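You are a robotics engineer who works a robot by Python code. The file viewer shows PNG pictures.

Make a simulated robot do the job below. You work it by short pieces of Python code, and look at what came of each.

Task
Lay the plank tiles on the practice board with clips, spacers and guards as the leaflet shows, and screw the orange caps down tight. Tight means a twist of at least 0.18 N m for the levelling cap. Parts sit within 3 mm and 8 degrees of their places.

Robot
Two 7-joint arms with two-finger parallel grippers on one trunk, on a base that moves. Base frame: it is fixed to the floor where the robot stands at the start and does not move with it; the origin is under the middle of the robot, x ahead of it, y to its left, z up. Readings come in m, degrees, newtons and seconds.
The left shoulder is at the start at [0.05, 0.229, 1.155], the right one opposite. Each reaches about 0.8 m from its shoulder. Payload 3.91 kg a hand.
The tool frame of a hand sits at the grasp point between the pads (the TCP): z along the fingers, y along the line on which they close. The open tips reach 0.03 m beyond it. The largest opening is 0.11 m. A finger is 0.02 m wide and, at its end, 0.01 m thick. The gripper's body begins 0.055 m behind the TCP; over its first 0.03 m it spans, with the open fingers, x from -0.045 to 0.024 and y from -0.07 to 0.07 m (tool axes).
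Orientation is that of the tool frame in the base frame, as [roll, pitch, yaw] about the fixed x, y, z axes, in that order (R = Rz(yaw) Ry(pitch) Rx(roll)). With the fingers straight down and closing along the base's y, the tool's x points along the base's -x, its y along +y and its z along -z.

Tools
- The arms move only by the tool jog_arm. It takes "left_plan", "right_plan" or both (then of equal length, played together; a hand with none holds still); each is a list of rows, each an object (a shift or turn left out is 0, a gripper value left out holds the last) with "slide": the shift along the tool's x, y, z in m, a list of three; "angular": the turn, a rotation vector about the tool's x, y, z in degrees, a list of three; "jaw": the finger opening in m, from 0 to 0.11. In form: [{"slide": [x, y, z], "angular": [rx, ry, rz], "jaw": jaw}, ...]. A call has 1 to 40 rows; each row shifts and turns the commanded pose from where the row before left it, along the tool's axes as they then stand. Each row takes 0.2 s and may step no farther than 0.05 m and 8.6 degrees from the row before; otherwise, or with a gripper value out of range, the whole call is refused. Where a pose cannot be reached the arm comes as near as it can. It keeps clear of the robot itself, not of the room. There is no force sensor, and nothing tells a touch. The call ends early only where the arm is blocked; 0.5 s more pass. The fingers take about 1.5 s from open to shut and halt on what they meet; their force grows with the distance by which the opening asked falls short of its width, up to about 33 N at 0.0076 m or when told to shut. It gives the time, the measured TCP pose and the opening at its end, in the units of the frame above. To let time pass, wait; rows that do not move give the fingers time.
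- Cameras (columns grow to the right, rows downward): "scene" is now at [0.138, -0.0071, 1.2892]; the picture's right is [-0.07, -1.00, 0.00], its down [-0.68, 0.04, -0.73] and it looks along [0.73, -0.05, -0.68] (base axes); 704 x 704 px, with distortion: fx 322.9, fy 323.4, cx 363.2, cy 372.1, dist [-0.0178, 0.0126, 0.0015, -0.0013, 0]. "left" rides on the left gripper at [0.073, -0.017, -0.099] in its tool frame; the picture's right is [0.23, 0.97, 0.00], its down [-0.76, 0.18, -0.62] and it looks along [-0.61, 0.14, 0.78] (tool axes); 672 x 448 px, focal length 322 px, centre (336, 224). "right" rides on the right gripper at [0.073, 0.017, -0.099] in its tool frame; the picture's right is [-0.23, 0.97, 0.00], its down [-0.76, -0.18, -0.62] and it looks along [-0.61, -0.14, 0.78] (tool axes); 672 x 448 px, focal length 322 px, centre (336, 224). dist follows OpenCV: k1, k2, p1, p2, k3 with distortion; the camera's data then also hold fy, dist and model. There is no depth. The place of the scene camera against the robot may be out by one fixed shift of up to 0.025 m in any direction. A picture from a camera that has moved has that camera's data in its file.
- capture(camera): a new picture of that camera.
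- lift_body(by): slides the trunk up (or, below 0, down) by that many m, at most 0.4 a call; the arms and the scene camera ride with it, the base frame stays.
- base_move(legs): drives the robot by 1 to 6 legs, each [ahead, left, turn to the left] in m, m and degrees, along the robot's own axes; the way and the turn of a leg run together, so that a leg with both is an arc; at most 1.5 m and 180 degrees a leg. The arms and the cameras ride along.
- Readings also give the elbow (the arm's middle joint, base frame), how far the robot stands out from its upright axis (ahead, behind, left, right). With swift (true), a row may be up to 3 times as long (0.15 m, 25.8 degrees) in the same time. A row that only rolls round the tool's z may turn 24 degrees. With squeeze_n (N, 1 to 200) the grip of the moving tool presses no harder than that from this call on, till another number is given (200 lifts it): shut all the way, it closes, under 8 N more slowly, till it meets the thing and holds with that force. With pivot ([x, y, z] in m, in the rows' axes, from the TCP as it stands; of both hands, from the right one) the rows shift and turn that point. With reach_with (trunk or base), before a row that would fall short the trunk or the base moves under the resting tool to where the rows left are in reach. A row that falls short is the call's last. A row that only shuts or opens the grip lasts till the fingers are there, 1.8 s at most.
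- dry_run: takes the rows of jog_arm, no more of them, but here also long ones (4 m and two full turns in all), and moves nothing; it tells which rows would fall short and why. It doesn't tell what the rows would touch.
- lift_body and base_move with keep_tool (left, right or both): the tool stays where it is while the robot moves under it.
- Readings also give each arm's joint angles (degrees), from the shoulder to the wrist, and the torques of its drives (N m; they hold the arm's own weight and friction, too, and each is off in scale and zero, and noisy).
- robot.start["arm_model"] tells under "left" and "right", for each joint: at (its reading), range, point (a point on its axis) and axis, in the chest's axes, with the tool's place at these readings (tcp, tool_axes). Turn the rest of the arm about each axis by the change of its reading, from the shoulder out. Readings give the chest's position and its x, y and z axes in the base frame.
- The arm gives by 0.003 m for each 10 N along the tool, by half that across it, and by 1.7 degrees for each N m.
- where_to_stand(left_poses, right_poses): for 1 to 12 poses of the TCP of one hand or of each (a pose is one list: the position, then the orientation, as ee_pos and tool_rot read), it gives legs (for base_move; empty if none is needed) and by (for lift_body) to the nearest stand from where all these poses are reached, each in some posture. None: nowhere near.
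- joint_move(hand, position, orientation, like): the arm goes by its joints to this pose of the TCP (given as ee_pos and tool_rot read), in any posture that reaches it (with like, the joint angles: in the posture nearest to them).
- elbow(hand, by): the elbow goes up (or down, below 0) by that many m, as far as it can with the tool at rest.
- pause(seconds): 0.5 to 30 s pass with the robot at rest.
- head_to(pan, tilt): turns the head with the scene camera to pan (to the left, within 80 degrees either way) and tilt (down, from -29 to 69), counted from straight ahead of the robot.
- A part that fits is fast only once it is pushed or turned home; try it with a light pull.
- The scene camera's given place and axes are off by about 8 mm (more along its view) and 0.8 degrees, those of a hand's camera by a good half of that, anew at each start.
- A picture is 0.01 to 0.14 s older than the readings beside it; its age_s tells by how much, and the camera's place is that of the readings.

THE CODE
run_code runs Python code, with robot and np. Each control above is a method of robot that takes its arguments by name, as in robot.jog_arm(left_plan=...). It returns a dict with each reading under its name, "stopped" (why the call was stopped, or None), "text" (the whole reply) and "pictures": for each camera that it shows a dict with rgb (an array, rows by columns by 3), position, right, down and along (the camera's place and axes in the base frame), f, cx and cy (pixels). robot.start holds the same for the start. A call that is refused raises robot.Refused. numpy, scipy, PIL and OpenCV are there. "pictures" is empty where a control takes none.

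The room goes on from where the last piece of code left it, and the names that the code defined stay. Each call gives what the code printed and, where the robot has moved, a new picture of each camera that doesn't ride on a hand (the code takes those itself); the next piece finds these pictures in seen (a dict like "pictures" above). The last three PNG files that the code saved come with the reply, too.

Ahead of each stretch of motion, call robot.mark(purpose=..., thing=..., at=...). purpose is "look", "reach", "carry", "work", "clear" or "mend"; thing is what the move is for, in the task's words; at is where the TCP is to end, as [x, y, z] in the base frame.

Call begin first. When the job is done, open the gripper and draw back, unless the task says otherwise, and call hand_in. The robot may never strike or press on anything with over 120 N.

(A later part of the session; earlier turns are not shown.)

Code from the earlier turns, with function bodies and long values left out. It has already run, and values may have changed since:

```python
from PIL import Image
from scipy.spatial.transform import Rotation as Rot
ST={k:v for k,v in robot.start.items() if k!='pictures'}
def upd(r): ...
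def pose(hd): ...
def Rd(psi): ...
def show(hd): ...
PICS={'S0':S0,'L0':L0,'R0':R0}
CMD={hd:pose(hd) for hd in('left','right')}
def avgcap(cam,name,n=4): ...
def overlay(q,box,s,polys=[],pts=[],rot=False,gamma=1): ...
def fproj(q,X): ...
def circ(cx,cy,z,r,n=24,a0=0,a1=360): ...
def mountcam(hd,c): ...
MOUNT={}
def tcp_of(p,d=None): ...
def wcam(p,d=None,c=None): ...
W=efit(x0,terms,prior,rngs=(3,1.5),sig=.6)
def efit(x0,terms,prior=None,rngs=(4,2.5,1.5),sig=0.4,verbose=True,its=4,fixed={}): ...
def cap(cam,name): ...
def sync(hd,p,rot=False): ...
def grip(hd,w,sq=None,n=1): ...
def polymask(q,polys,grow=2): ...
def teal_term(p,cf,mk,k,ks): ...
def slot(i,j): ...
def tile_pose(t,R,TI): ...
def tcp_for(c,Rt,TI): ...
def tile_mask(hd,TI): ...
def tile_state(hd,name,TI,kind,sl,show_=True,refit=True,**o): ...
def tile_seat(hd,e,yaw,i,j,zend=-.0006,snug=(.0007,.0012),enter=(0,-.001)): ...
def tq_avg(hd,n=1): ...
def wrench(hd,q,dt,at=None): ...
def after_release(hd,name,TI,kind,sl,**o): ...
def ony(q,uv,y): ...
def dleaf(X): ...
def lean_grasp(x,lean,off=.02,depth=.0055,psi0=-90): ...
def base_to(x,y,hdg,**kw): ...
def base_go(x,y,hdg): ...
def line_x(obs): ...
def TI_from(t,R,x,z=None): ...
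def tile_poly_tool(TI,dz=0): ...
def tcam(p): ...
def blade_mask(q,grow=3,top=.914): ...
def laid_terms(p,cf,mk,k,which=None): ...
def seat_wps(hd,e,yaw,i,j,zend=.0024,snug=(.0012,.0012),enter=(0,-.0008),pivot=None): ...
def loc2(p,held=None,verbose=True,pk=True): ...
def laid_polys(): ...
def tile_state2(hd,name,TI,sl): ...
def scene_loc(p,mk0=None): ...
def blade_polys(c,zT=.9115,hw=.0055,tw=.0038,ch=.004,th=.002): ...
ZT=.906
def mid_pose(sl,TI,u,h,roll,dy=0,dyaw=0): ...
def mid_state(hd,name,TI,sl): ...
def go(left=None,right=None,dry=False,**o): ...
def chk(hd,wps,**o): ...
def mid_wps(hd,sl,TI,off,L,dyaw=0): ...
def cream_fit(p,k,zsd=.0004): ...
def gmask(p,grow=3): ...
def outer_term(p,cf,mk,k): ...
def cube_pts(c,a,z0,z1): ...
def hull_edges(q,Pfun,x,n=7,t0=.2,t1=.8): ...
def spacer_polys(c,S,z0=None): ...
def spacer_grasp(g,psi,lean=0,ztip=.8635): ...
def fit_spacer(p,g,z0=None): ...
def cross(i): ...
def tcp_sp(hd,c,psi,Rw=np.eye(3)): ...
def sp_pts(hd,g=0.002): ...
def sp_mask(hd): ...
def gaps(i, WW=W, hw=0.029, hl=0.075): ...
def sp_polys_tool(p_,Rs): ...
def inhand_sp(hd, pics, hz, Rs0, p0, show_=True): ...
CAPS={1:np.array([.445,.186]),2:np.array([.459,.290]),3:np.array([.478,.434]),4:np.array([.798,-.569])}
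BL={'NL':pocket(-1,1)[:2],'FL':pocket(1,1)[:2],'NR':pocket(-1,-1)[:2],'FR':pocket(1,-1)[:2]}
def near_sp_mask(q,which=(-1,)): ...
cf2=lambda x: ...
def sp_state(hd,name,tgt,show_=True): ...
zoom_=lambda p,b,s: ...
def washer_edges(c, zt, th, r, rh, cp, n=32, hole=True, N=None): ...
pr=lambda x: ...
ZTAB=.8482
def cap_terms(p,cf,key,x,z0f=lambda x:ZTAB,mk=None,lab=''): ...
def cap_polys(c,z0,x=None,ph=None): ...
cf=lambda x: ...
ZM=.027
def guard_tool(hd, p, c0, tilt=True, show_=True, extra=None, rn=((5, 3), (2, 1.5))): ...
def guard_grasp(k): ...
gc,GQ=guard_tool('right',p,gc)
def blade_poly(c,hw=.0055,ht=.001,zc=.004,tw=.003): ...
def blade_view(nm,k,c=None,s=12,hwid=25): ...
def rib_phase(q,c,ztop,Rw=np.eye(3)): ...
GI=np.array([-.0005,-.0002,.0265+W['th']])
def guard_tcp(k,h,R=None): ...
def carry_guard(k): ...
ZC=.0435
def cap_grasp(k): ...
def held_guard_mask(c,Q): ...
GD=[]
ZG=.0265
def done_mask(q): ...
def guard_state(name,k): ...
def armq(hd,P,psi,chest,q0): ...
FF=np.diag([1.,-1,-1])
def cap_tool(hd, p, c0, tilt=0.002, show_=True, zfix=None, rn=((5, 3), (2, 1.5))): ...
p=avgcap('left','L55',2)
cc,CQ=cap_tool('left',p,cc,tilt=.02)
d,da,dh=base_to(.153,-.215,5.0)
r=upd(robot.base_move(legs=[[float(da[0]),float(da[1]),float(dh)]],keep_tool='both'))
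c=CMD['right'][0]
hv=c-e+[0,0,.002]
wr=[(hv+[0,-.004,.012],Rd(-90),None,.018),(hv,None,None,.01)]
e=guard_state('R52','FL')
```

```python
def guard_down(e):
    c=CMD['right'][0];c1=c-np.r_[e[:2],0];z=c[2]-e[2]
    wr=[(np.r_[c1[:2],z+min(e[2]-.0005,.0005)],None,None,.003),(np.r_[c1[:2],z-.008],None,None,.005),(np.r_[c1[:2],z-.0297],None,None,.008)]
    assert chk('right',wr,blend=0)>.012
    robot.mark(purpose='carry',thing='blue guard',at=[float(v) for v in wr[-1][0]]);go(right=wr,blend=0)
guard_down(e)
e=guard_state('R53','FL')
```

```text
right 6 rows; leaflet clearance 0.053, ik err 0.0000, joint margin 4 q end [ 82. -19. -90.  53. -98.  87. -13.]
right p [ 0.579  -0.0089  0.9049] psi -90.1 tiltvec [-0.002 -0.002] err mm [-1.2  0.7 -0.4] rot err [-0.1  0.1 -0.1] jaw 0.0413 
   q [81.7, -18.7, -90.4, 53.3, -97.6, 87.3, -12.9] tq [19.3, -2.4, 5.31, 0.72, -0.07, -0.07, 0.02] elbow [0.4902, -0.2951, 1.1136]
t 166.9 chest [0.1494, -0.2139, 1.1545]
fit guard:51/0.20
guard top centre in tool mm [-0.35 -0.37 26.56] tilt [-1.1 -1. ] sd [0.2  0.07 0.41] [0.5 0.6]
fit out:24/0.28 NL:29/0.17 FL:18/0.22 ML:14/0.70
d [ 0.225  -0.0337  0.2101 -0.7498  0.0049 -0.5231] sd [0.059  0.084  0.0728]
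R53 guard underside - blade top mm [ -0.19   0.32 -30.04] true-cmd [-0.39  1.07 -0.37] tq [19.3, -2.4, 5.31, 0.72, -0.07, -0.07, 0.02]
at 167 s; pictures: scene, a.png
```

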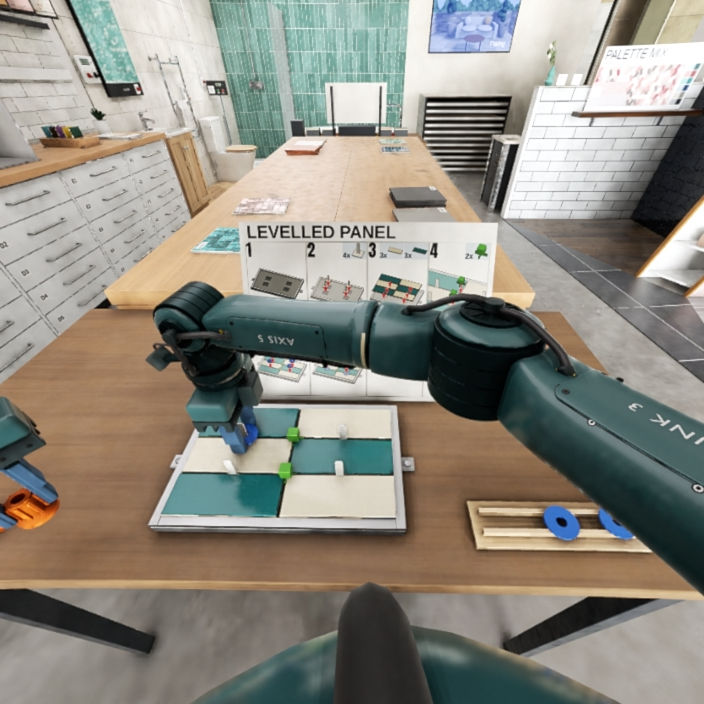

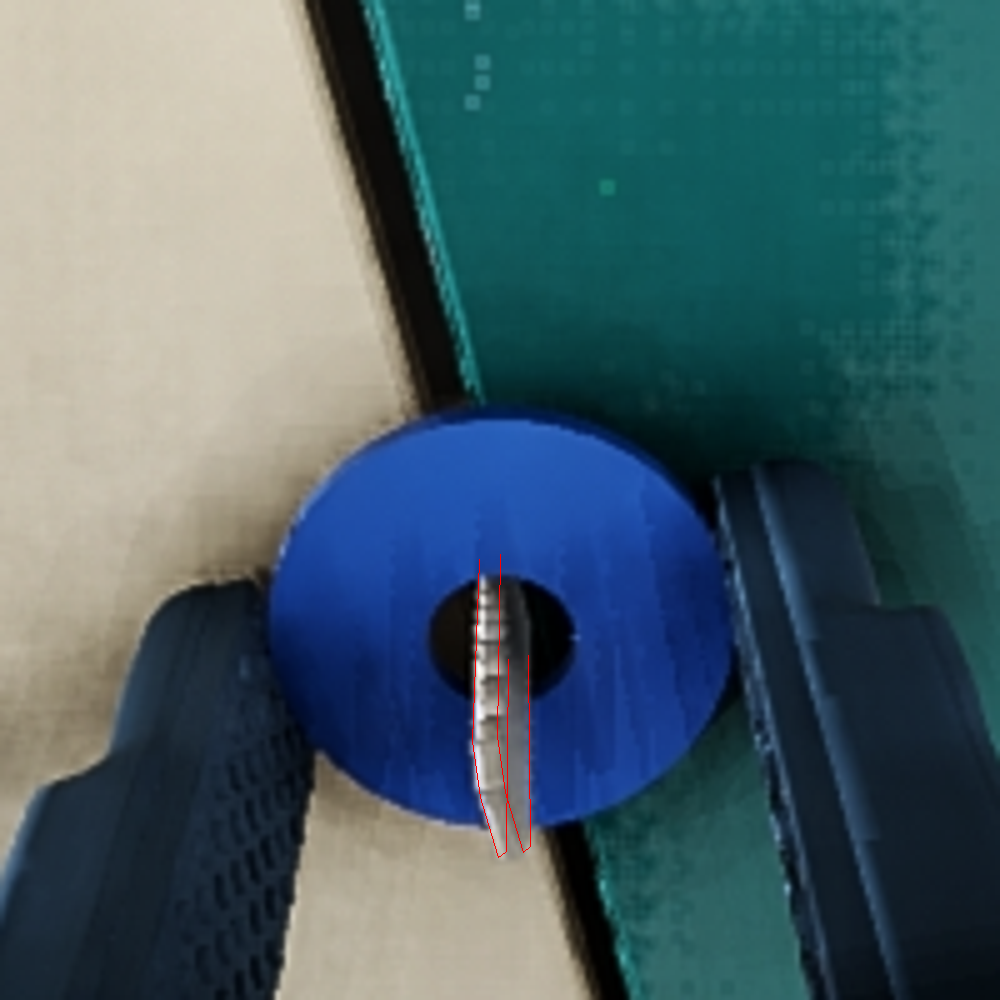

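```python
def guard_release(k,name):
    robot.mark(purpose='clear',thing='blue guard',at=[float(v) for v in CMD['right'][0]+[0,0,.05]])
    grip('right',.052);GD.append(k);p=cap('right',name);c,Q=guard_tool('right',p,gc+[0,0,.004],show_=False);t,R=tcp_of(p,PICS[prev]['dd']) if 0 else tcp_of(p)
    return c,Q
def to_guard(n):
    c=CMD['right'][0];g=guard_grasp(n)
    wr=[(np.r_[c[:2],.955],None,None,.022),(np.r_[g[:2]+[.02,.05],.955],Rd(-90),.056),(g+[0,0,.028],None,None,.03),(g,None,None,.015)]
    assert chk('right',wr,blend=.014)>.012
    robot.mark(purpose='reach',thing='blue guard',at=[float(v) for v in g]);go(right=wr,blend=.014)
sync('right',R53)
c,Q=guard_release('FL','R54')
assert c[2]>.029 and np.abs(Q[:2,2]).max()<.06
to_guard(2)
p=avgcap('right','R55',2);gc,GQ=guard_tool('right',p,[0,0,ZM-.00125],tilt=False)
```

```text
sync right [-0.39  1.07 -0.37] [-0.12  0.06 -0.17]
right jaw 0.0521 t 167.5
fit guard:65/0.28
guard top centre in tool mm [ 0.13 -0.61 29.66] tilt [-1.2  0.6] sd [0.14 0.06 0.29] [0.4 0.5]
right 18 rows; leaflet clearance 0.059, ik err 0.0000, joint margin 4 q end [  74.   75.  -91.  139. -105.   82.  -20.]
right p [ 0.4571 -0.4533  0.8924] psi -89.7 tiltvec [-0.002 -0.002] err mm [-0.8 -2.4 -0. ] rot err [-0.1  0.1  0.3] jaw 0.056 
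   q [72.4, 75.5, -89.1, 139.2, -105.1, 82.9, -20.9] tq [8.76, 2.43, 4.87, 1.67, -0.08, -0.01, 0.04] elbow [0.3332, -0.7226, 1.128]
t 171.5 chest [0.1493, -0.2139, 1.1545]
fit guard:71/0.32
guard top centre in tool mm [ 0.78  0.03 25.84] tilt [-0.  -0.1] sd [0.1  0.05 0.19] [0.1 0.1]
at 171 s; pictures: scene, a.png
```

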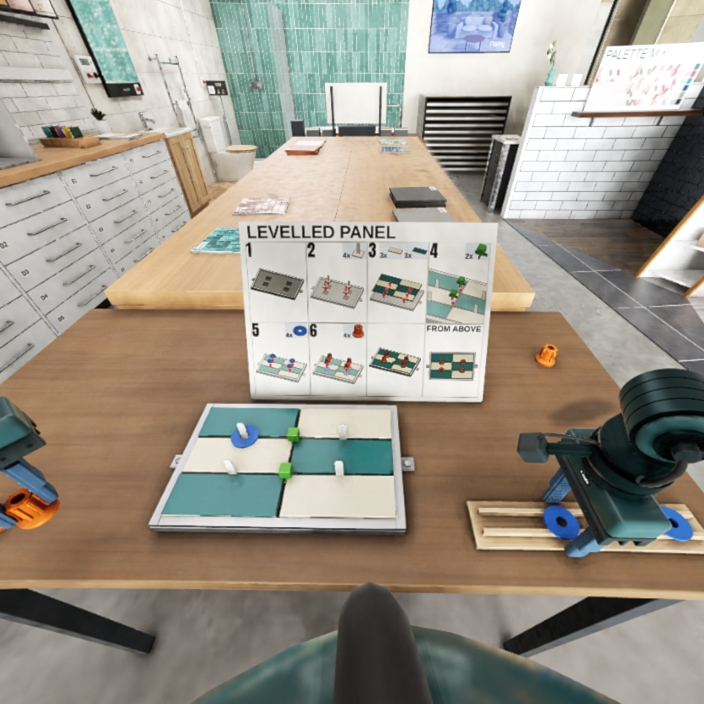

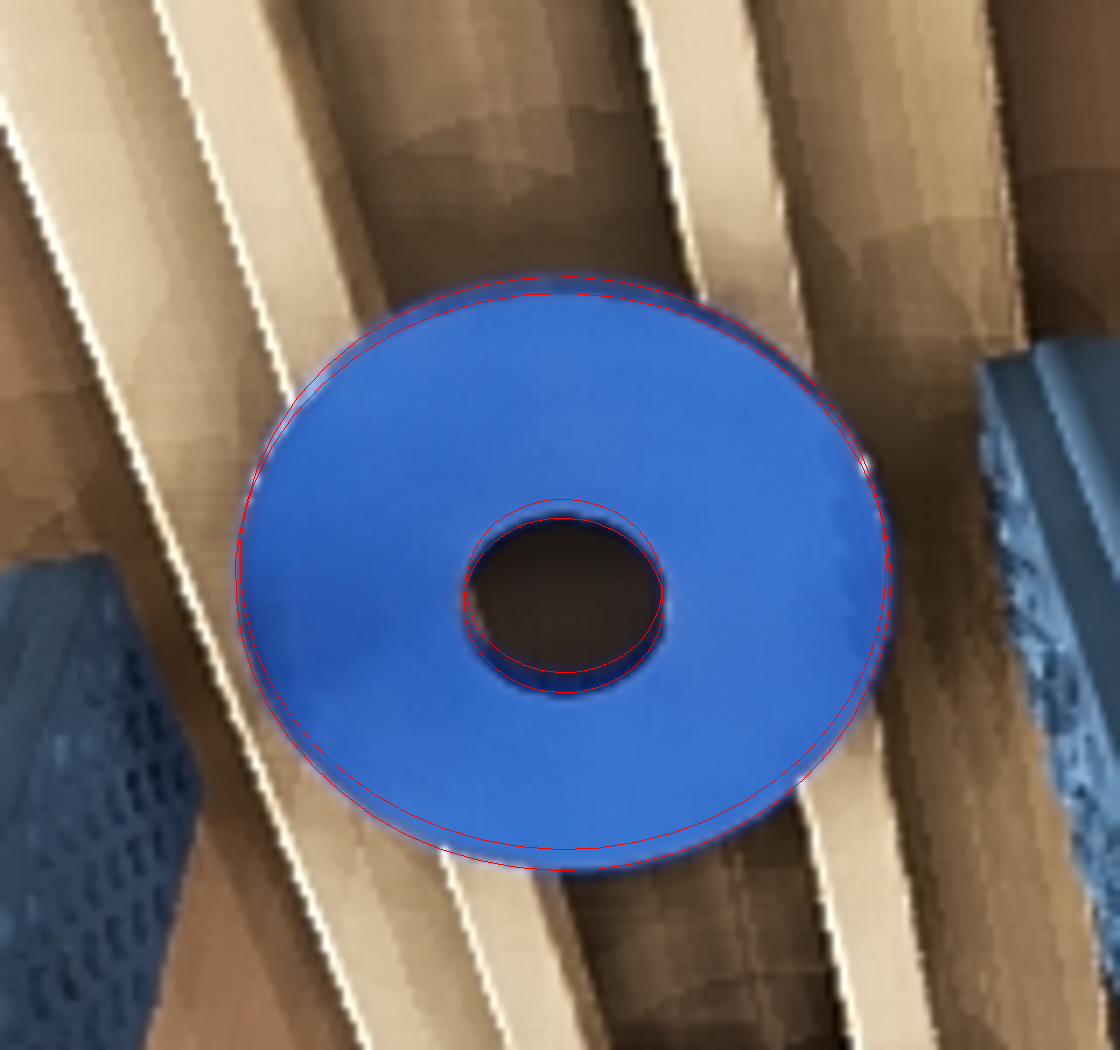

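```python
def guard_take(k,n1,n2):
    global gc,GI,ZG
    grip('right',0.0,20)
    p=avgcap('right',n1,2);gc,GQ=guard_tool('right',p,gc,show_=False)
    assert .0405<ST['right_gripper_width']<.0425 and abs(gc[0])<.004 and .023<gc[2]<.0285
    ZG=(gc[2]+np.mean([tcp_of(p)[0][2],p['fk'][0][2]])-W['zg'])/2
    cam=mountcam('right',MOUNT['right'])['position'];GI=cam+(gc-cam)*(ZG-cam[2])/(gc[2]-cam[2])+[0,0,W['th']];print('ZG',ZG,GI)
    wr=carry_guard(k);assert chk('right',wr,blend=.02)>.012
    robot.mark(purpose='carry',thing='blue guard',at=[float(v) for v in wr[-1][0]]);go(right=wr,blend=.02)
    return guard_state(n2,k)
e=guard_take('NL','R56','R57')
```

```text
right jaw 0.0409 t 172.4
fit guard:58/0.24
guard top centre in tool mm [ 0.46 -0.45 26.2 ] tilt [-0.7 -1.4] sd [0.2  0.07 0.4 ] [0.5 0.5]
ZG 0.02604117122375582 [ 0.0005 -0.0004  0.0286]
right 16 rows; leaflet clearance 0.123, ik err 0.0000, joint margin 4 q end [ 84. -16. -88.  70. -97.  92.   0.]
right p [ 0.5179 -0.0106  0.9387] psi -89.7 tiltvec [ 0.    -0.002] err mm [-0.6 -0.6  1.1] rot err [-0.1 -0.   0.3] jaw 0.0409 
   q [84.8, -15.6, -88.5, 70.2, -95.6, 91.0, 0.3] tq [17.16, -1.47, 6.15, 0.52, -0.06, -0.04, -0.02] elbow [0.4976, -0.3114, 1.1257]
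t 176.0 chest [0.1509, -0.2132, 1.1507]
fit guard:54/0.23
guard top centre in tool mm [ 0.3  -0.61 26.77] tilt [ 0.3 -1. ] sd [0.22 0.08 0.46] [0.5 0.6]
fit out:24/0.10 NL:25/0.19 NR:9/0.87 FL:26/0.19 FR:10/0.10 MR:1/0.16 ML:14/0.41
d [ 1.1942  0.3538  0.052   0.6291  1.1966 -1.1208] sd [0.0798 0.1353 0.0684]
R57 guard underside - blade top mm [0.31 0.21 3.96] true-cmd [0.42 0.08 0.96] tq [17.16, -1.47, 6.15, 0.52, -0.06, -0.04, -0.02]
at 176 s; pictures: scene, a.png
```

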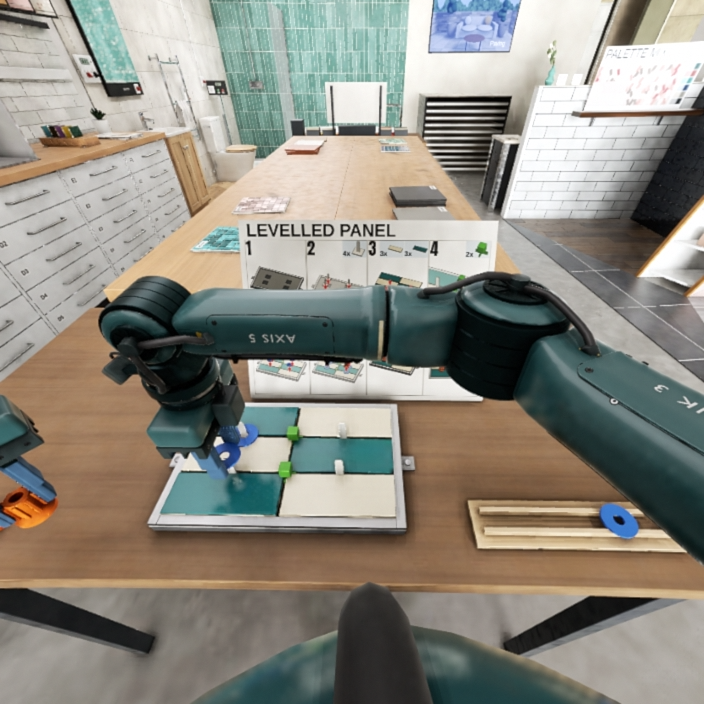

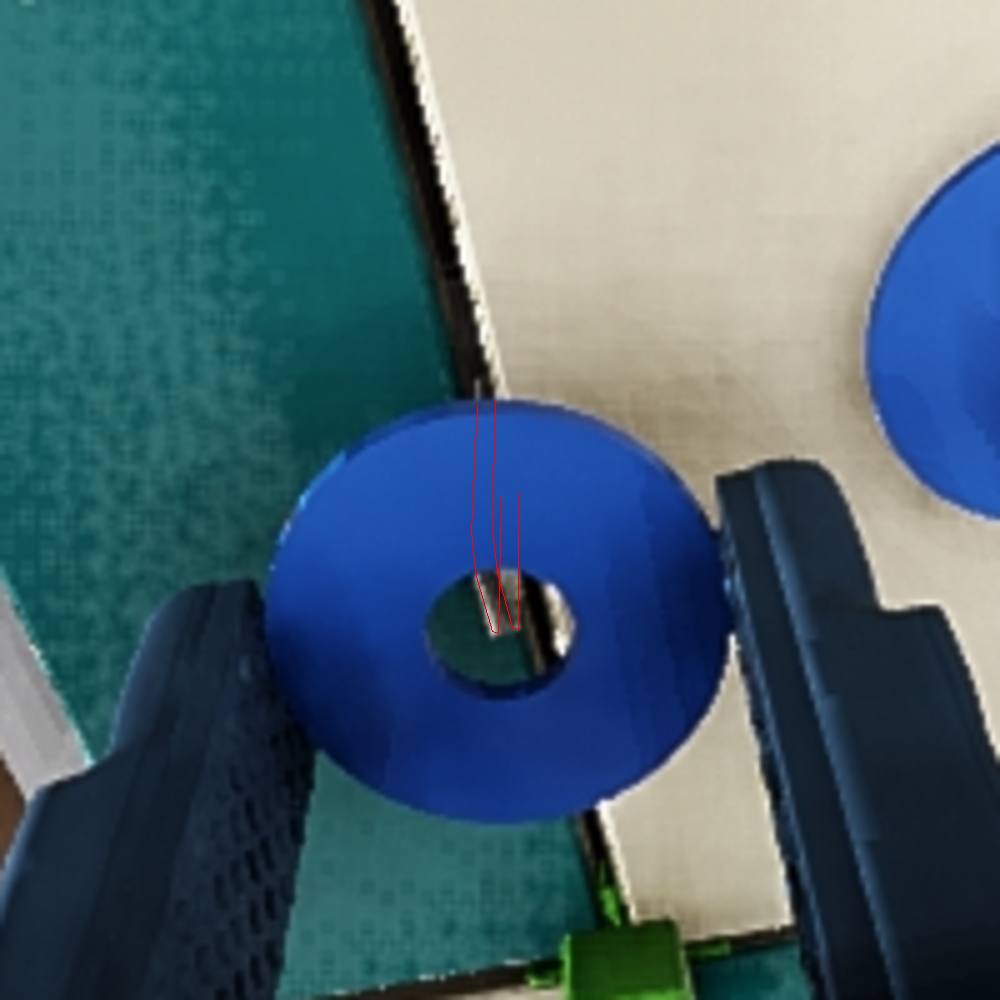

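```python
def guard_down(e):
    c=CMD['right'][0];c1=c-np.r_[e[:2],0];z=c[2]-e[2]
    wr=[(np.r_[c1[:2],z+min(e[2]-.0005,.0005)],None,None,.004),(np.r_[c1[:2],z-.008],None,None,.005),(np.r_[c1[:2],z+.9053-GI[2]-ZT],None,None,.008)]
    assert chk('right',wr,blend=0)>.012
    robot.mark(purpose='carry',thing='blue guard',at=[float(v) for v in wr[-1][0]]);go(right=wr,blend=0)
def guard_set(k,e,n1,n2):
    guard_down(e);e=guard_state(n1,k);Image.open('a.png').save('b.png')
    assert e[2]<-.028 and np.abs(e[:2]).max()<.0015
    sync('right',PICS[n1]);c,Q=guard_release(k,n2)
    assert c[2]>.029 and np.abs(Q[:2,2]).max()<.06
guard_set('NL',e,'R58','R59')
to_guard(3)
p=avgcap('right','R60',2);gc,GQ=guard_tool('right',p,[0,0,ZM-.00125],tilt=False)
```

```text
right 7 rows; leaflet clearance 0.111, ik err 0.0000, joint margin 7 q end [ 82. -16. -91.  69. -98.  88.   0.]
right p [ 0.5175 -0.0118  0.9059] psi -89.7 tiltvec [-0.002 -0.002] err mm [-0.7 -1.6  1.6] rot err [-0.1  0.1  0.3] jaw 0.0409 
   q [81.7, -15.6, -91.5, 69.8, -97.7, 87.9, 0.1] tq [17.52, -2.39, 6.24, 0.83, -0.02, -0.01, 0.04] elbow [0.4998, -0.3112, 1.1081]
t 177.8 chest [0.1509, -0.2132, 1.1507]
fit guard:53/0.29
guard top centre in tool mm [ 0.74 -0.42 25.74] tilt [ 0.  -0.1] sd [0.22 0.08 0.45] [0.5 0.6]
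fit out:22/0.19 NL:18/0.11 FL:17/0.22 ML:14/1.00
d [0.5772 0.1093 0.0853 0.2472 0.1062 0.0981] sd [0.0629 0.0764 0.0592]
R58 guard underside - blade top mm [ -0.84  -0.71 -29.91] true-cmd [-0.46 -0.49  0.3 ] tq [17.52, -2.39, 6.24, 0.83, -0.02, -0.01, 0.04]
sync right [-0.46 -0.49  0.3 ] [-0.06  0.05  0.24]
right jaw 0.0522 t 178.8
fit guard:65/0.35
guard top centre in tool mm [ 0.66 -0.35 29.16] tilt [-0.2  0.5] sd [0.14 0.06 0.29] [0.5 0.5]
right 19 rows; leaflet clearance 0.115, ik err 0.0000, joint margin 6 q end [  75.   90.  -91.  136. -102.   79.  -38.]
right p [ 0.4602 -0.5264  0.8913] psi -89.7 tiltvec [-0.002 -0.002] err mm [-0.  -2.7 -1.1] rot err [-0.1  0.1  0.3] jaw 0.0561 
   q [71.8, 89.7, -88.3, 135.9, -102.0, 78.7, -38.1] tq [6.64, 3.68, 5.4, 1.44, -0.01, 0.01, 0.07] elbow [0.2642, -0.7451, 1.1437]
t 183.0 chest [0.151, -0.2132, 1.1507]
fit guard:70/0.36
guard top centre in tool mm [ 0.11  0.   25.28] tilt [-0.  -0.1] sd [0.1  0.04 0.19] [0.1 0.1]
at 183 s; pictures: scene, b.png, a.png
```

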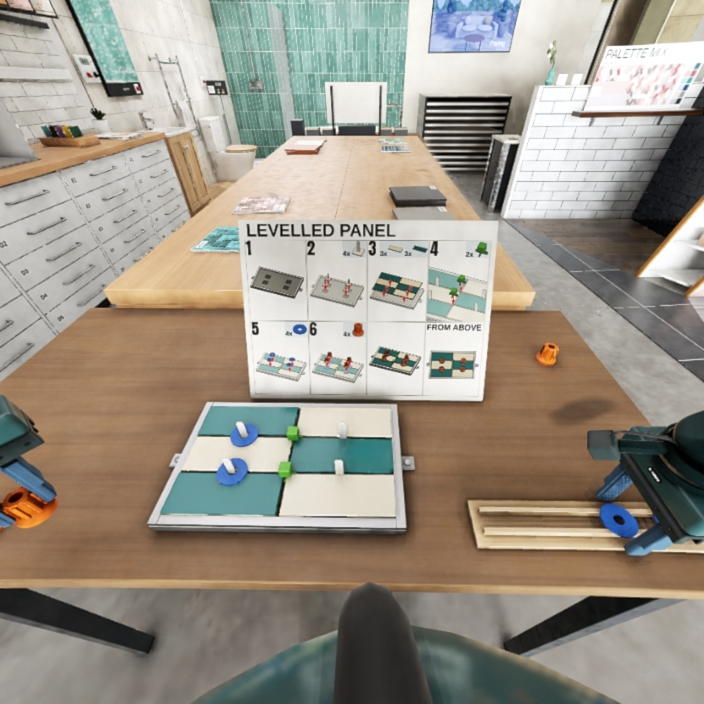

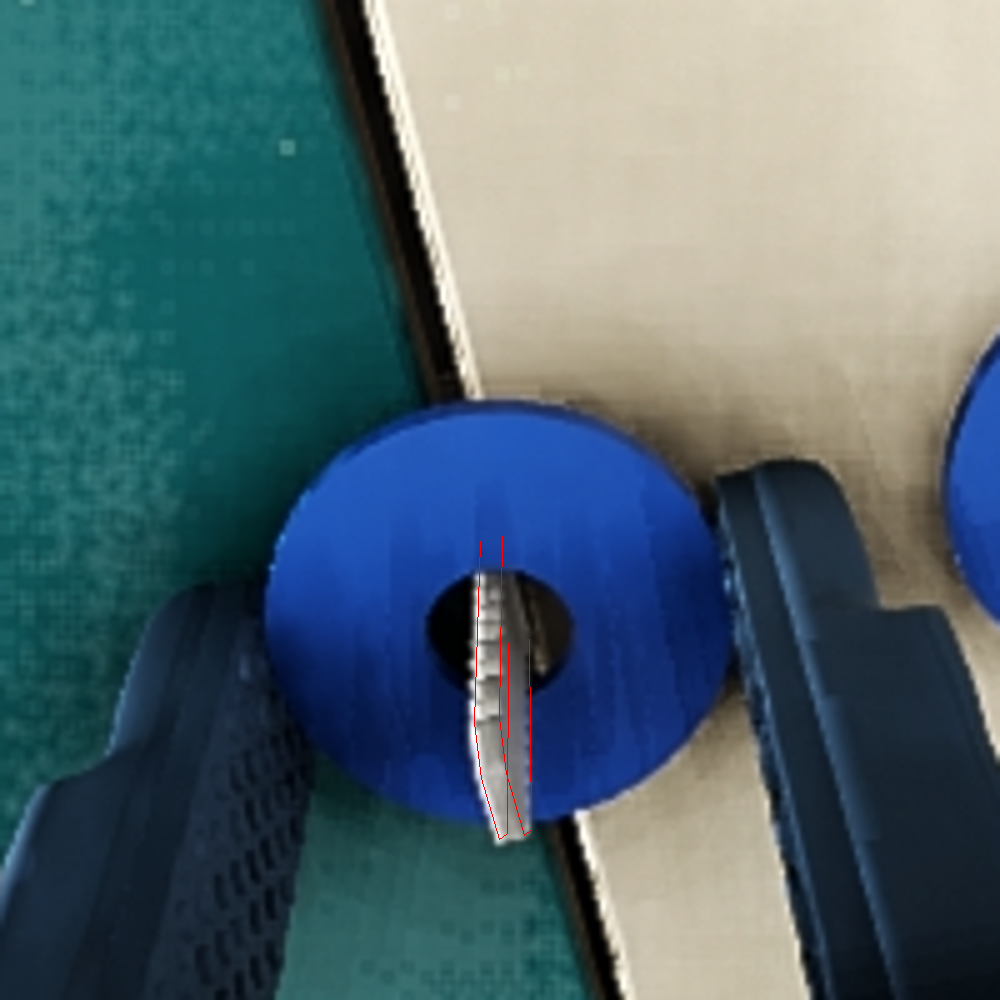

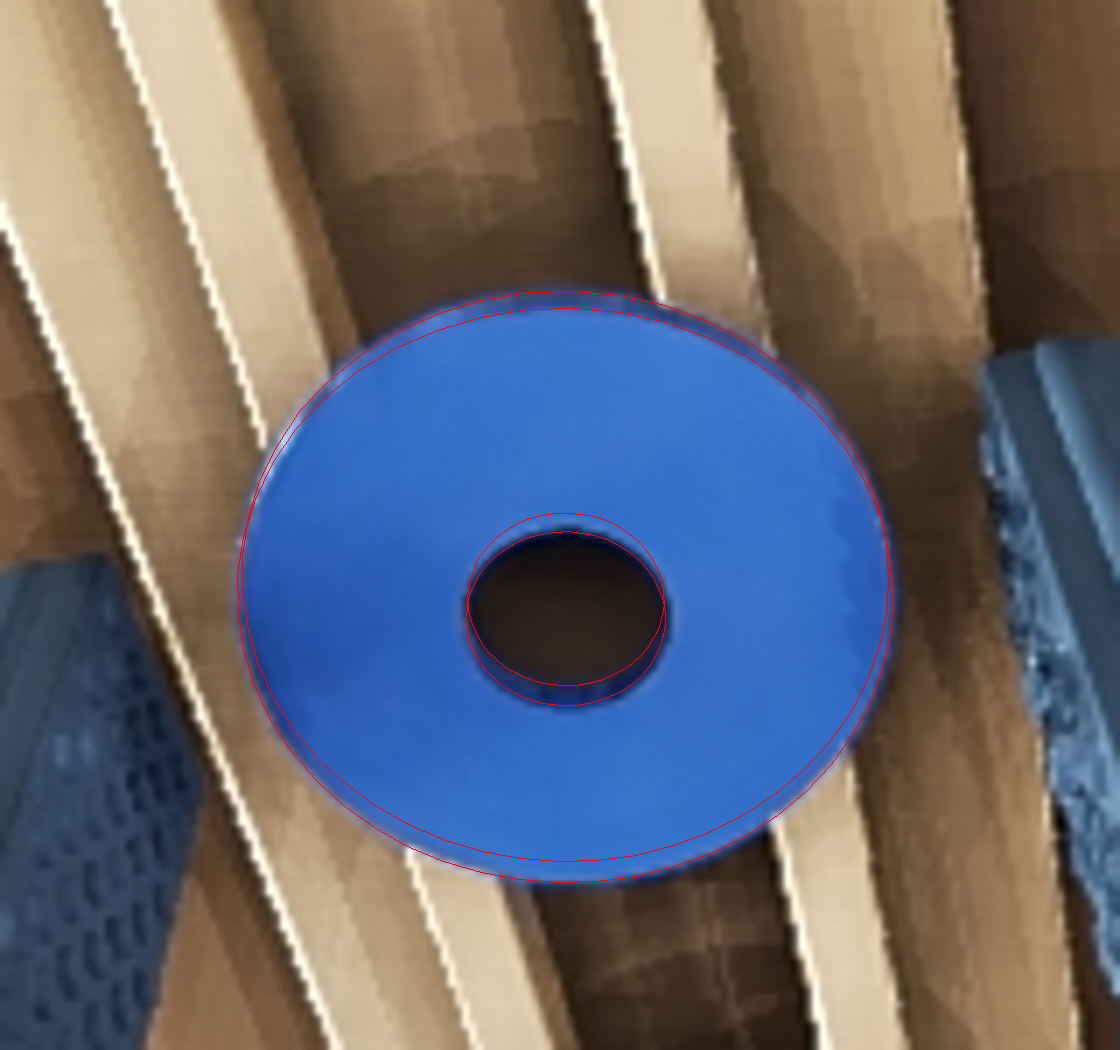

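```python
BL['NL']=BL['NL']+[0,-.0003]
e=guard_take('FR','R61','R62')
```

```text
right jaw 0.041 t 184.0
fit guard:58/0.21
guard top centre in tool mm [-0.26 -0.4  26.74] tilt [-0.7 -1.1] sd [0.2  0.07 0.41] [0.5 0.5]
ZG 0.02621735915654716 [ 0.     -0.0003  0.0287]
right 14 rows; leaflet clearance 0.070, ik err 0.0000, joint margin 6 q end [ 83.  12. -86.  92. -97.  93.  -6.]
right p [ 0.5791 -0.1629  0.9378] psi -89.7 tiltvec [ 0.    -0.002] err mm [-0.2 -0.6  0.1] rot err [-0.1 -0.   0.3] jaw 0.0412 
   q [83.4, 12.4, -86.5, 91.7, -96.3, 92.3, -6.6] tq [18.92, -0.03, 6.9, 1.26, -0.06, -0.06, -0.04] elbow [0.5253, -0.4599, 1.1155]
t 187.3 chest [0.1503, -0.2144, 1.1525]
fit guard:56/0.24
guard top centre in tool mm [-0.66 -0.62 27.76] tilt [ 0.1 -1.5] sd [0.21 0.07 0.43] [0.5 0.6]
fit out:47/0.23 NL:10/1.37 NR:16/0.33 FR:7/0.20 MR:25/0.41
d [ 0.1332  0.3222  0.3408  0.3932  3.2998 -2.0874] sd [0.0818 0.1285 0.0818]
R62 guard underside - blade top mm [ 0.54 -0.33  3.21] true-cmd [ 0.7  -0.46  0.21] tq [18.92, -0.03, 6.9, 1.26, -0.06, -0.06, -0.04]
at 187 s; pictures: scene, a.png
```

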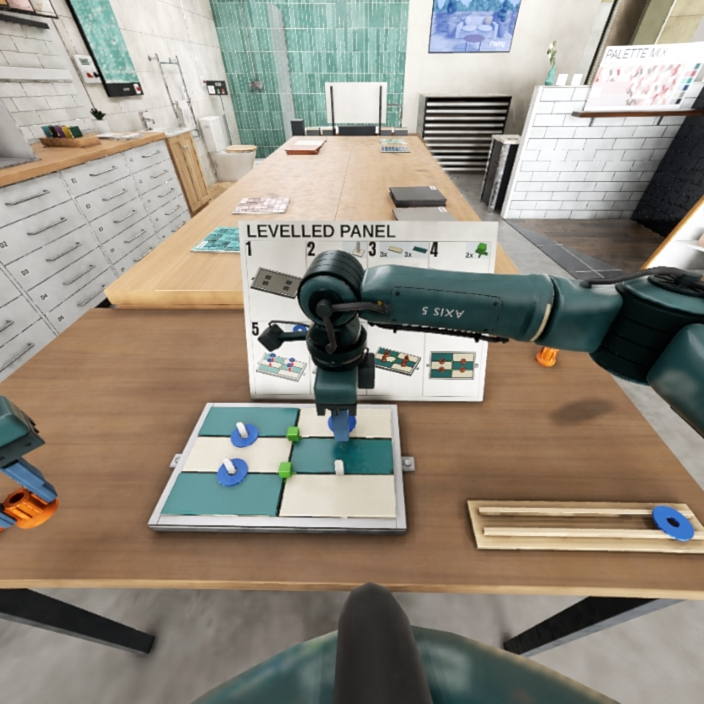

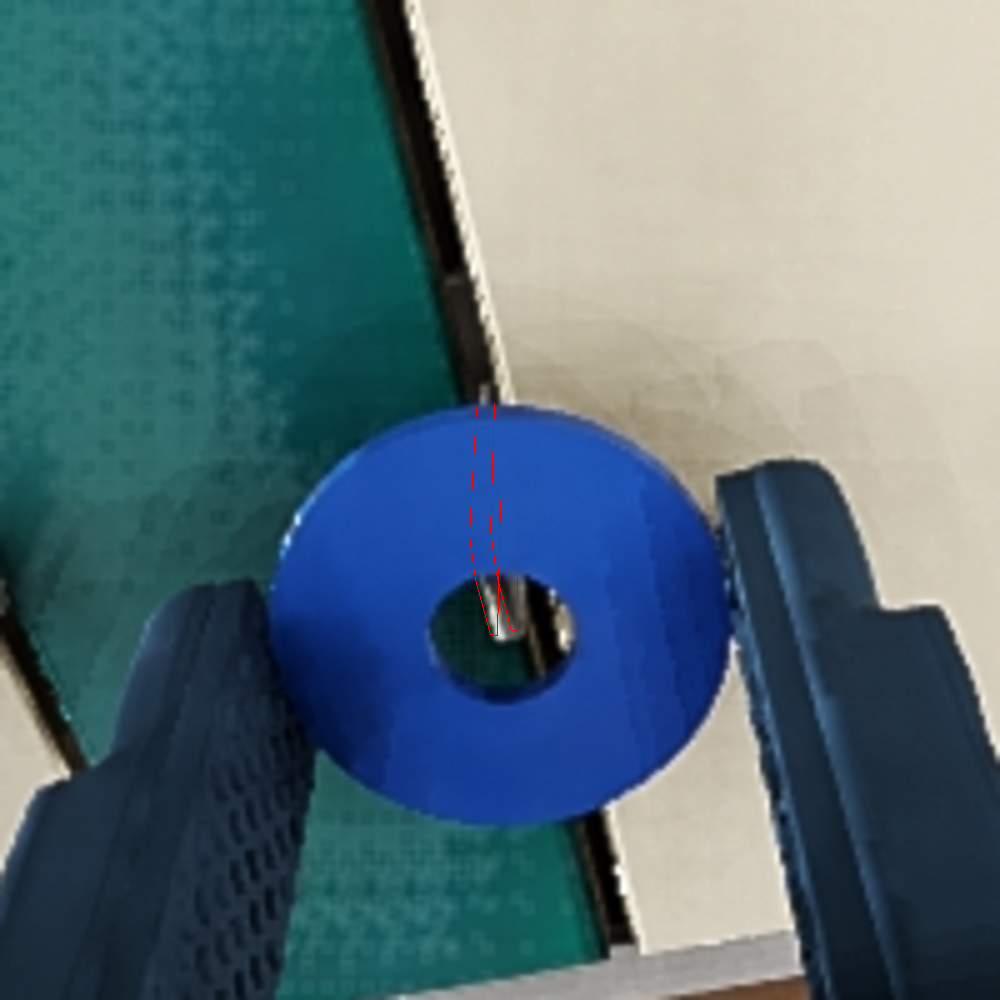

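```python
BL['FR']=BL['FR']+[.0003,-.0004];e=e-[.0003,-.0004,0]
guard_set('FR',e,'R63','R64')
to_guard(4)
p=avgcap('right','R65',2);gc,GQ=guard_tool('right',p,[0,0,ZM-.00125],tilt=False)
```

```text
right 7 rows; leaflet clearance 0.054, ik err 0.0000, joint margin 23 q end [ 80.  12. -89.  91. -99.  89.  -7.]
right p [ 0.5794 -0.1646  0.9052] psi -89.7 tiltvec [-0.002 -0.002] err mm [ 0.3 -2.2  0.1] rot err [-0.1  0.1  0.3] jaw 0.0412 
   q [80.5, 12.4, -88.8, 90.9, -99.2, 89.3, -7.0] tq [18.99, -1.36, 6.82, 1.04, -0.09, -0.05, 0.03] elbow [0.5244, -0.4598, 1.102]
t 189.0 chest [0.1504, -0.2143, 1.1525]
fit guard:53/0.37
guard top centre in tool mm [-0.38 -0.48 27.04] tilt [ 0.  -0.8] sd [0.21 0.08 0.44] [0.5 0.6]
fit out:23/0.12 NL:2/0.99 NR:12/0.30 FR:7/0.19 MR:15/0.34
d [ 0.3603  0.1429  0.4752  0.6376  3.3115 -0.108 ] sd [0.0582 0.0827 0.0793]
R63 guard underside - blade top mm [  0.01  -0.1  -29.44] true-cmd [ 0.72 -0.5   0.2 ] tq [18.99, -1.36, 6.82, 1.04, -0.09, -0.05, 0.03]
sync right [ 0.72 -0.5   0.2 ] [0.04 0.26 0.29]
right jaw 0.052 t 189.5
fit guard:65/0.38
guard top centre in tool mm [-0.31 -0.48 29.87] tilt [-0.3  0.4] sd [0.15 0.06 0.3 ] [0.5 0.5]
right 18 rows; leaflet clearance 0.059, ik err 0.0000, joint margin 11 q end [ 74.  99. -91. 130. -99.  76. -53.]
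right p [ 0.4588 -0.5936  0.8925] psi -90.2 tiltvec [ 0.002 -0.   ] err mm [-0.7 -1.8  0.1] rot err [-0.  -0.1 -0.2] jaw 0.056 
   q [72.5, 99.7, -89.7, 129.9, -98.7, 75.1, -53.7] tq [4.27, 4.85, 5.47, 1.19, -0.09, -0.05, 0.06] elbow [0.2127, -0.747, 1.1618]
t 193.5 chest [0.1504, -0.2144, 1.1524]
fit guard:72/0.35
guard top centre in tool mm [ 0.02  0.78 25.71] tilt [-0.  -0.1] sd [0.1  0.04 0.19] [0.1 0.1]
at 193 s; pictures: scene, b.png, a.png
```

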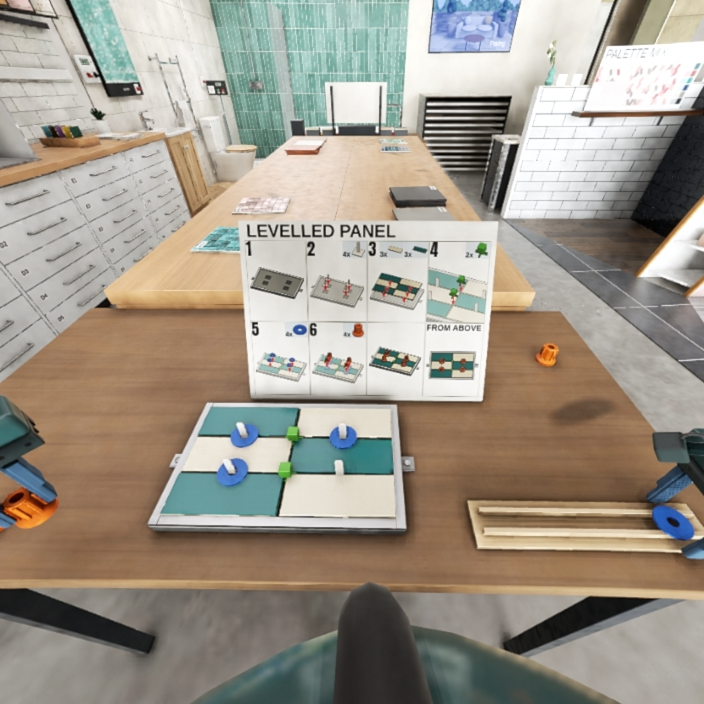

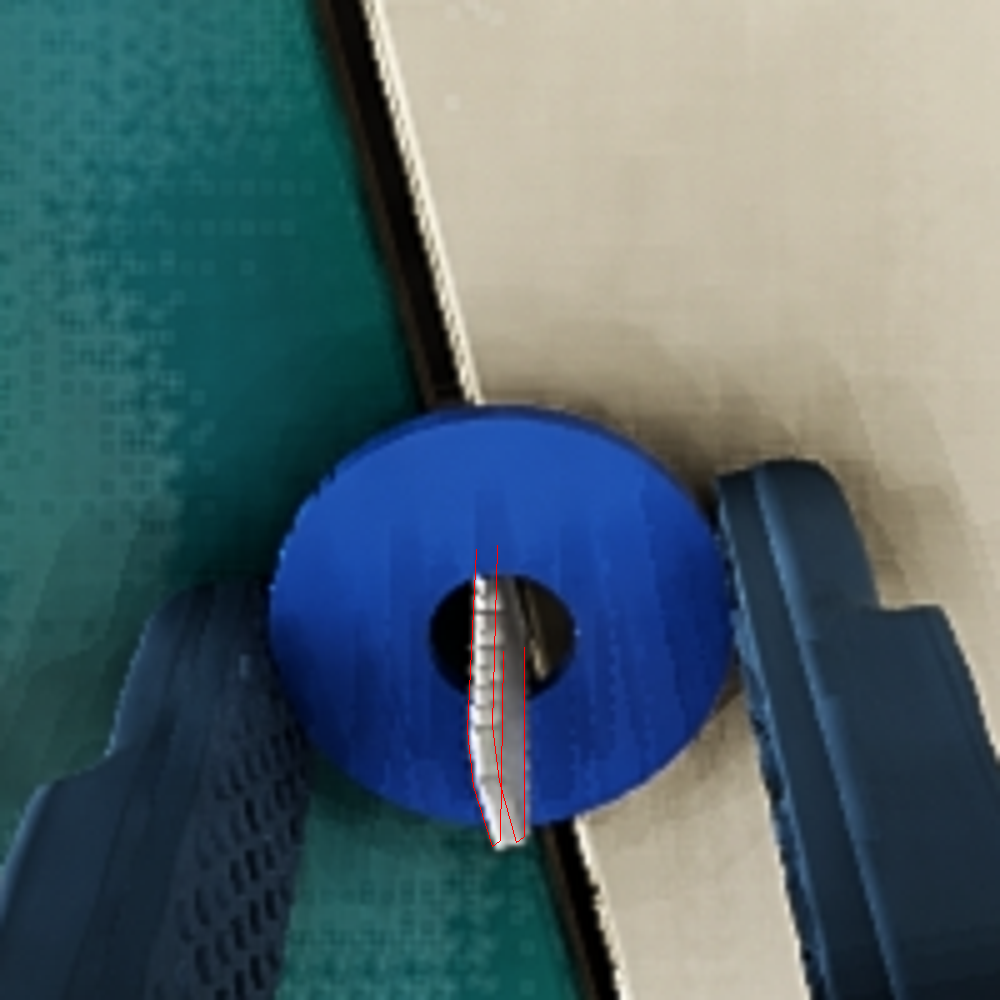

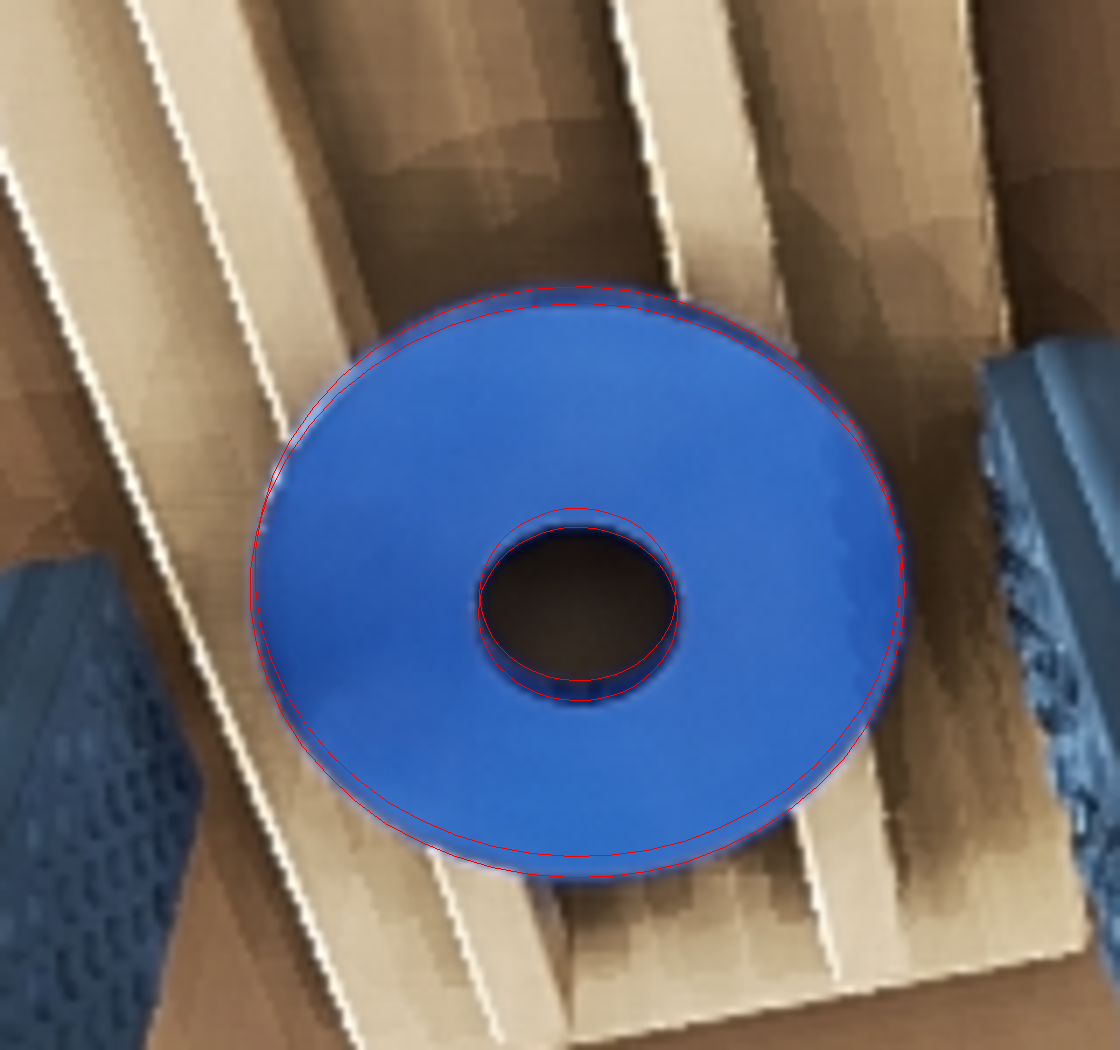

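```python
avgcap('scene','S23')
e=guard_take('NR','R66','R67')
```

```text
right jaw 0.0411 t 194.4
fit guard:59/0.28
guard top centre in tool mm [-0.33 -0.43 26.68] tilt [-0.9 -1.1] sd [0.2  0.07 0.41] [0.5 0.5]
ZG 0.02641383640514866 [-0.0002 -0.0004  0.0289]
right 15 rows; leaflet clearance 0.123, ik err 0.0000, joint margin 7 q end [ 82.  13. -86. 104. -97.  94.   5.]
right p [ 0.5175 -0.163   0.9373] psi -90.3 tiltvec [ 0.002 -0.002] err mm [-1.2 -1.  -0.6] rot err [-0.1 -0.1 -0.3] jaw 0.0411 
   q [83.2, 13.1, -87.4, 104.2, -96.1, 92.6, 5.8] tq [17.61, 0.17, 6.86, 0.77, -0.13, -0.03, 0.04] elbow [0.5265, -0.4648, 1.1166]
t 197.7 chest [0.15, -0.2137, 1.1525]
fit guard:59/0.35
guard top centre in tool mm [-0.66 -0.37 27.46] tilt [-0.9 -0.9] sd [0.21 0.07 0.43] [0.5 0.6]
fit out:50/0.21 NR:12/0.16 FR:7/0.20 MR:19/0.57
d [-0.0512  0.6457  1.141   0.7567  3.3674  0.4315] sd [0.0789 0.1032 0.0778]
R67 guard underside - blade top mm [-1.19  0.21  3.12] true-cmd [-1.32  0.09  0.12] tq [17.61, 0.17, 6.86, 0.77, -0.13, -0.03, 0.04]
at 198 s; pictures: scene, a.png
```

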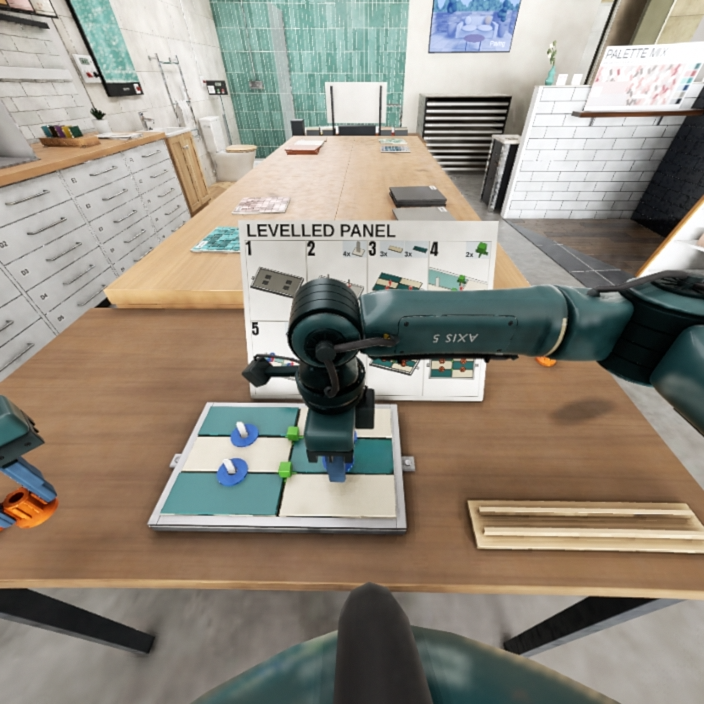

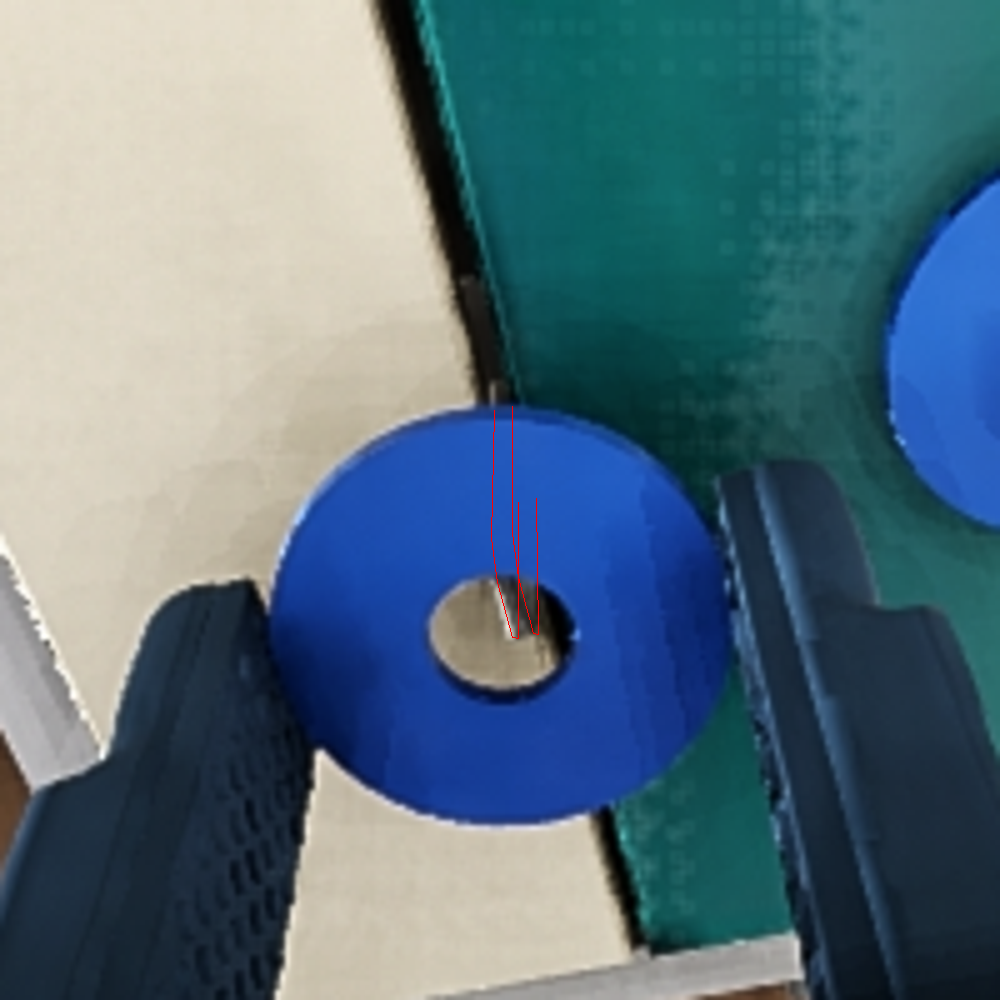

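```python
BL['NR']=BL['NR']+[-.0004,0];e=e-[-.0004,0,0]
guard_set('NR',e,'R68','R69')
# cap 4 from earlier pictures
V=[]
for nm in PICS:
    p=PICS[nm]
    if p['cam']=='left': continue
    q=wcam(p);P=np.r_[CAPS[4],.865]
    if (P-q['position'])@q['along']<.05: continue
    uv=fproj(q,P[None])[0];H_,W_=p['rgb'].shape[:2]
    if 20<uv[0]<W_-20 and 20<uv[1]<H_-20 and not gmask(p)[int(uv[1]),int(uv[0])]: V.append((round(float(np.linalg.norm(P-q['position'])),3),nm,uv.round().astype(int)))
V.sort(key=lambda v:v[0]);print(V[:8])
o=Image.new('RGB',(1920,480))
for i,(d_,nm,uv) in enumerate(V[:4]): o.paste(overlay(wcam(PICS[nm]),(uv[0]-40,uv[1]-40,uv[0]+40,uv[1]+40),6,cap_polys(CAPS[4],ZTAB)),(480*i,0))
o.save('c.png')
```

```text
right 7 rows; leaflet clearance 0.110, ik err 0.0000, joint margin 23 q end [  80.   13.  -90.  103. -100.   90.    5.]
right p [ 0.5185 -0.1631  0.9057] psi -90.3 tiltvec [ 0.002 -0.   ] err mm [-1.  -0.9  0.5] rot err [-0.  -0.1 -0.3] jaw 0.0411 
   q [80.3, 13.1, -90.2, 103.1, -99.8, 89.7, 5.0] tq [17.88, -0.56, 6.87, 1.36, -0.12, 0.0, 0.03] elbow [0.5252, -0.4642, 1.1007]
t 199.6 chest [0.15, -0.2139, 1.1525]
fit guard:52/0.22
guard top centre in tool mm [-0.45 -0.41 26.98] tilt [-1.4 -1. ] sd [0.2  0.07 0.41] [0.5 0.6]
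fit out:22/0.15 NR:13/0.11 FR:6/0.33 MR:14/0.58
d [ 0.7993  0.2316 -0.0149  1.5715  3.6566  1.7253] sd [0.0596 0.0623 0.0693]
R68 guard underside - blade top mm [  1.07   0.28 -29.7 ] true-cmd [-0.11  0.35  0.04] tq [17.88, -0.56, 6.87, 1.36, -0.12, 0.0, 0.03]
sync right [-0.11  0.35  0.04] [ 0.18  0.15 -0.2 ]
right jaw 0.0523 t 200.1
fit guard:68/0.42
guard top centre in tool mm [-0.45 -0.46 29.44] tilt [-1.7  0.7] sd [0.15 0.06 0.3 ] [0.4 0.5]
[(0.186, 'R29', array([567, 216])), (0.187, 'R28', array([568, 216])), (0.194, 'R30', array([554, 201])), (0.208, 'R27', array([531, 184])), (0.264, 'R16', array([471,  90])), (0.27, 'R3', array([339,  41])), (0.452, 'R2', array([372, 220])), (0.7, 'S10', array([665, 437]))]
at 200 s; pictures: scene, a.png, b.png, c.png
```

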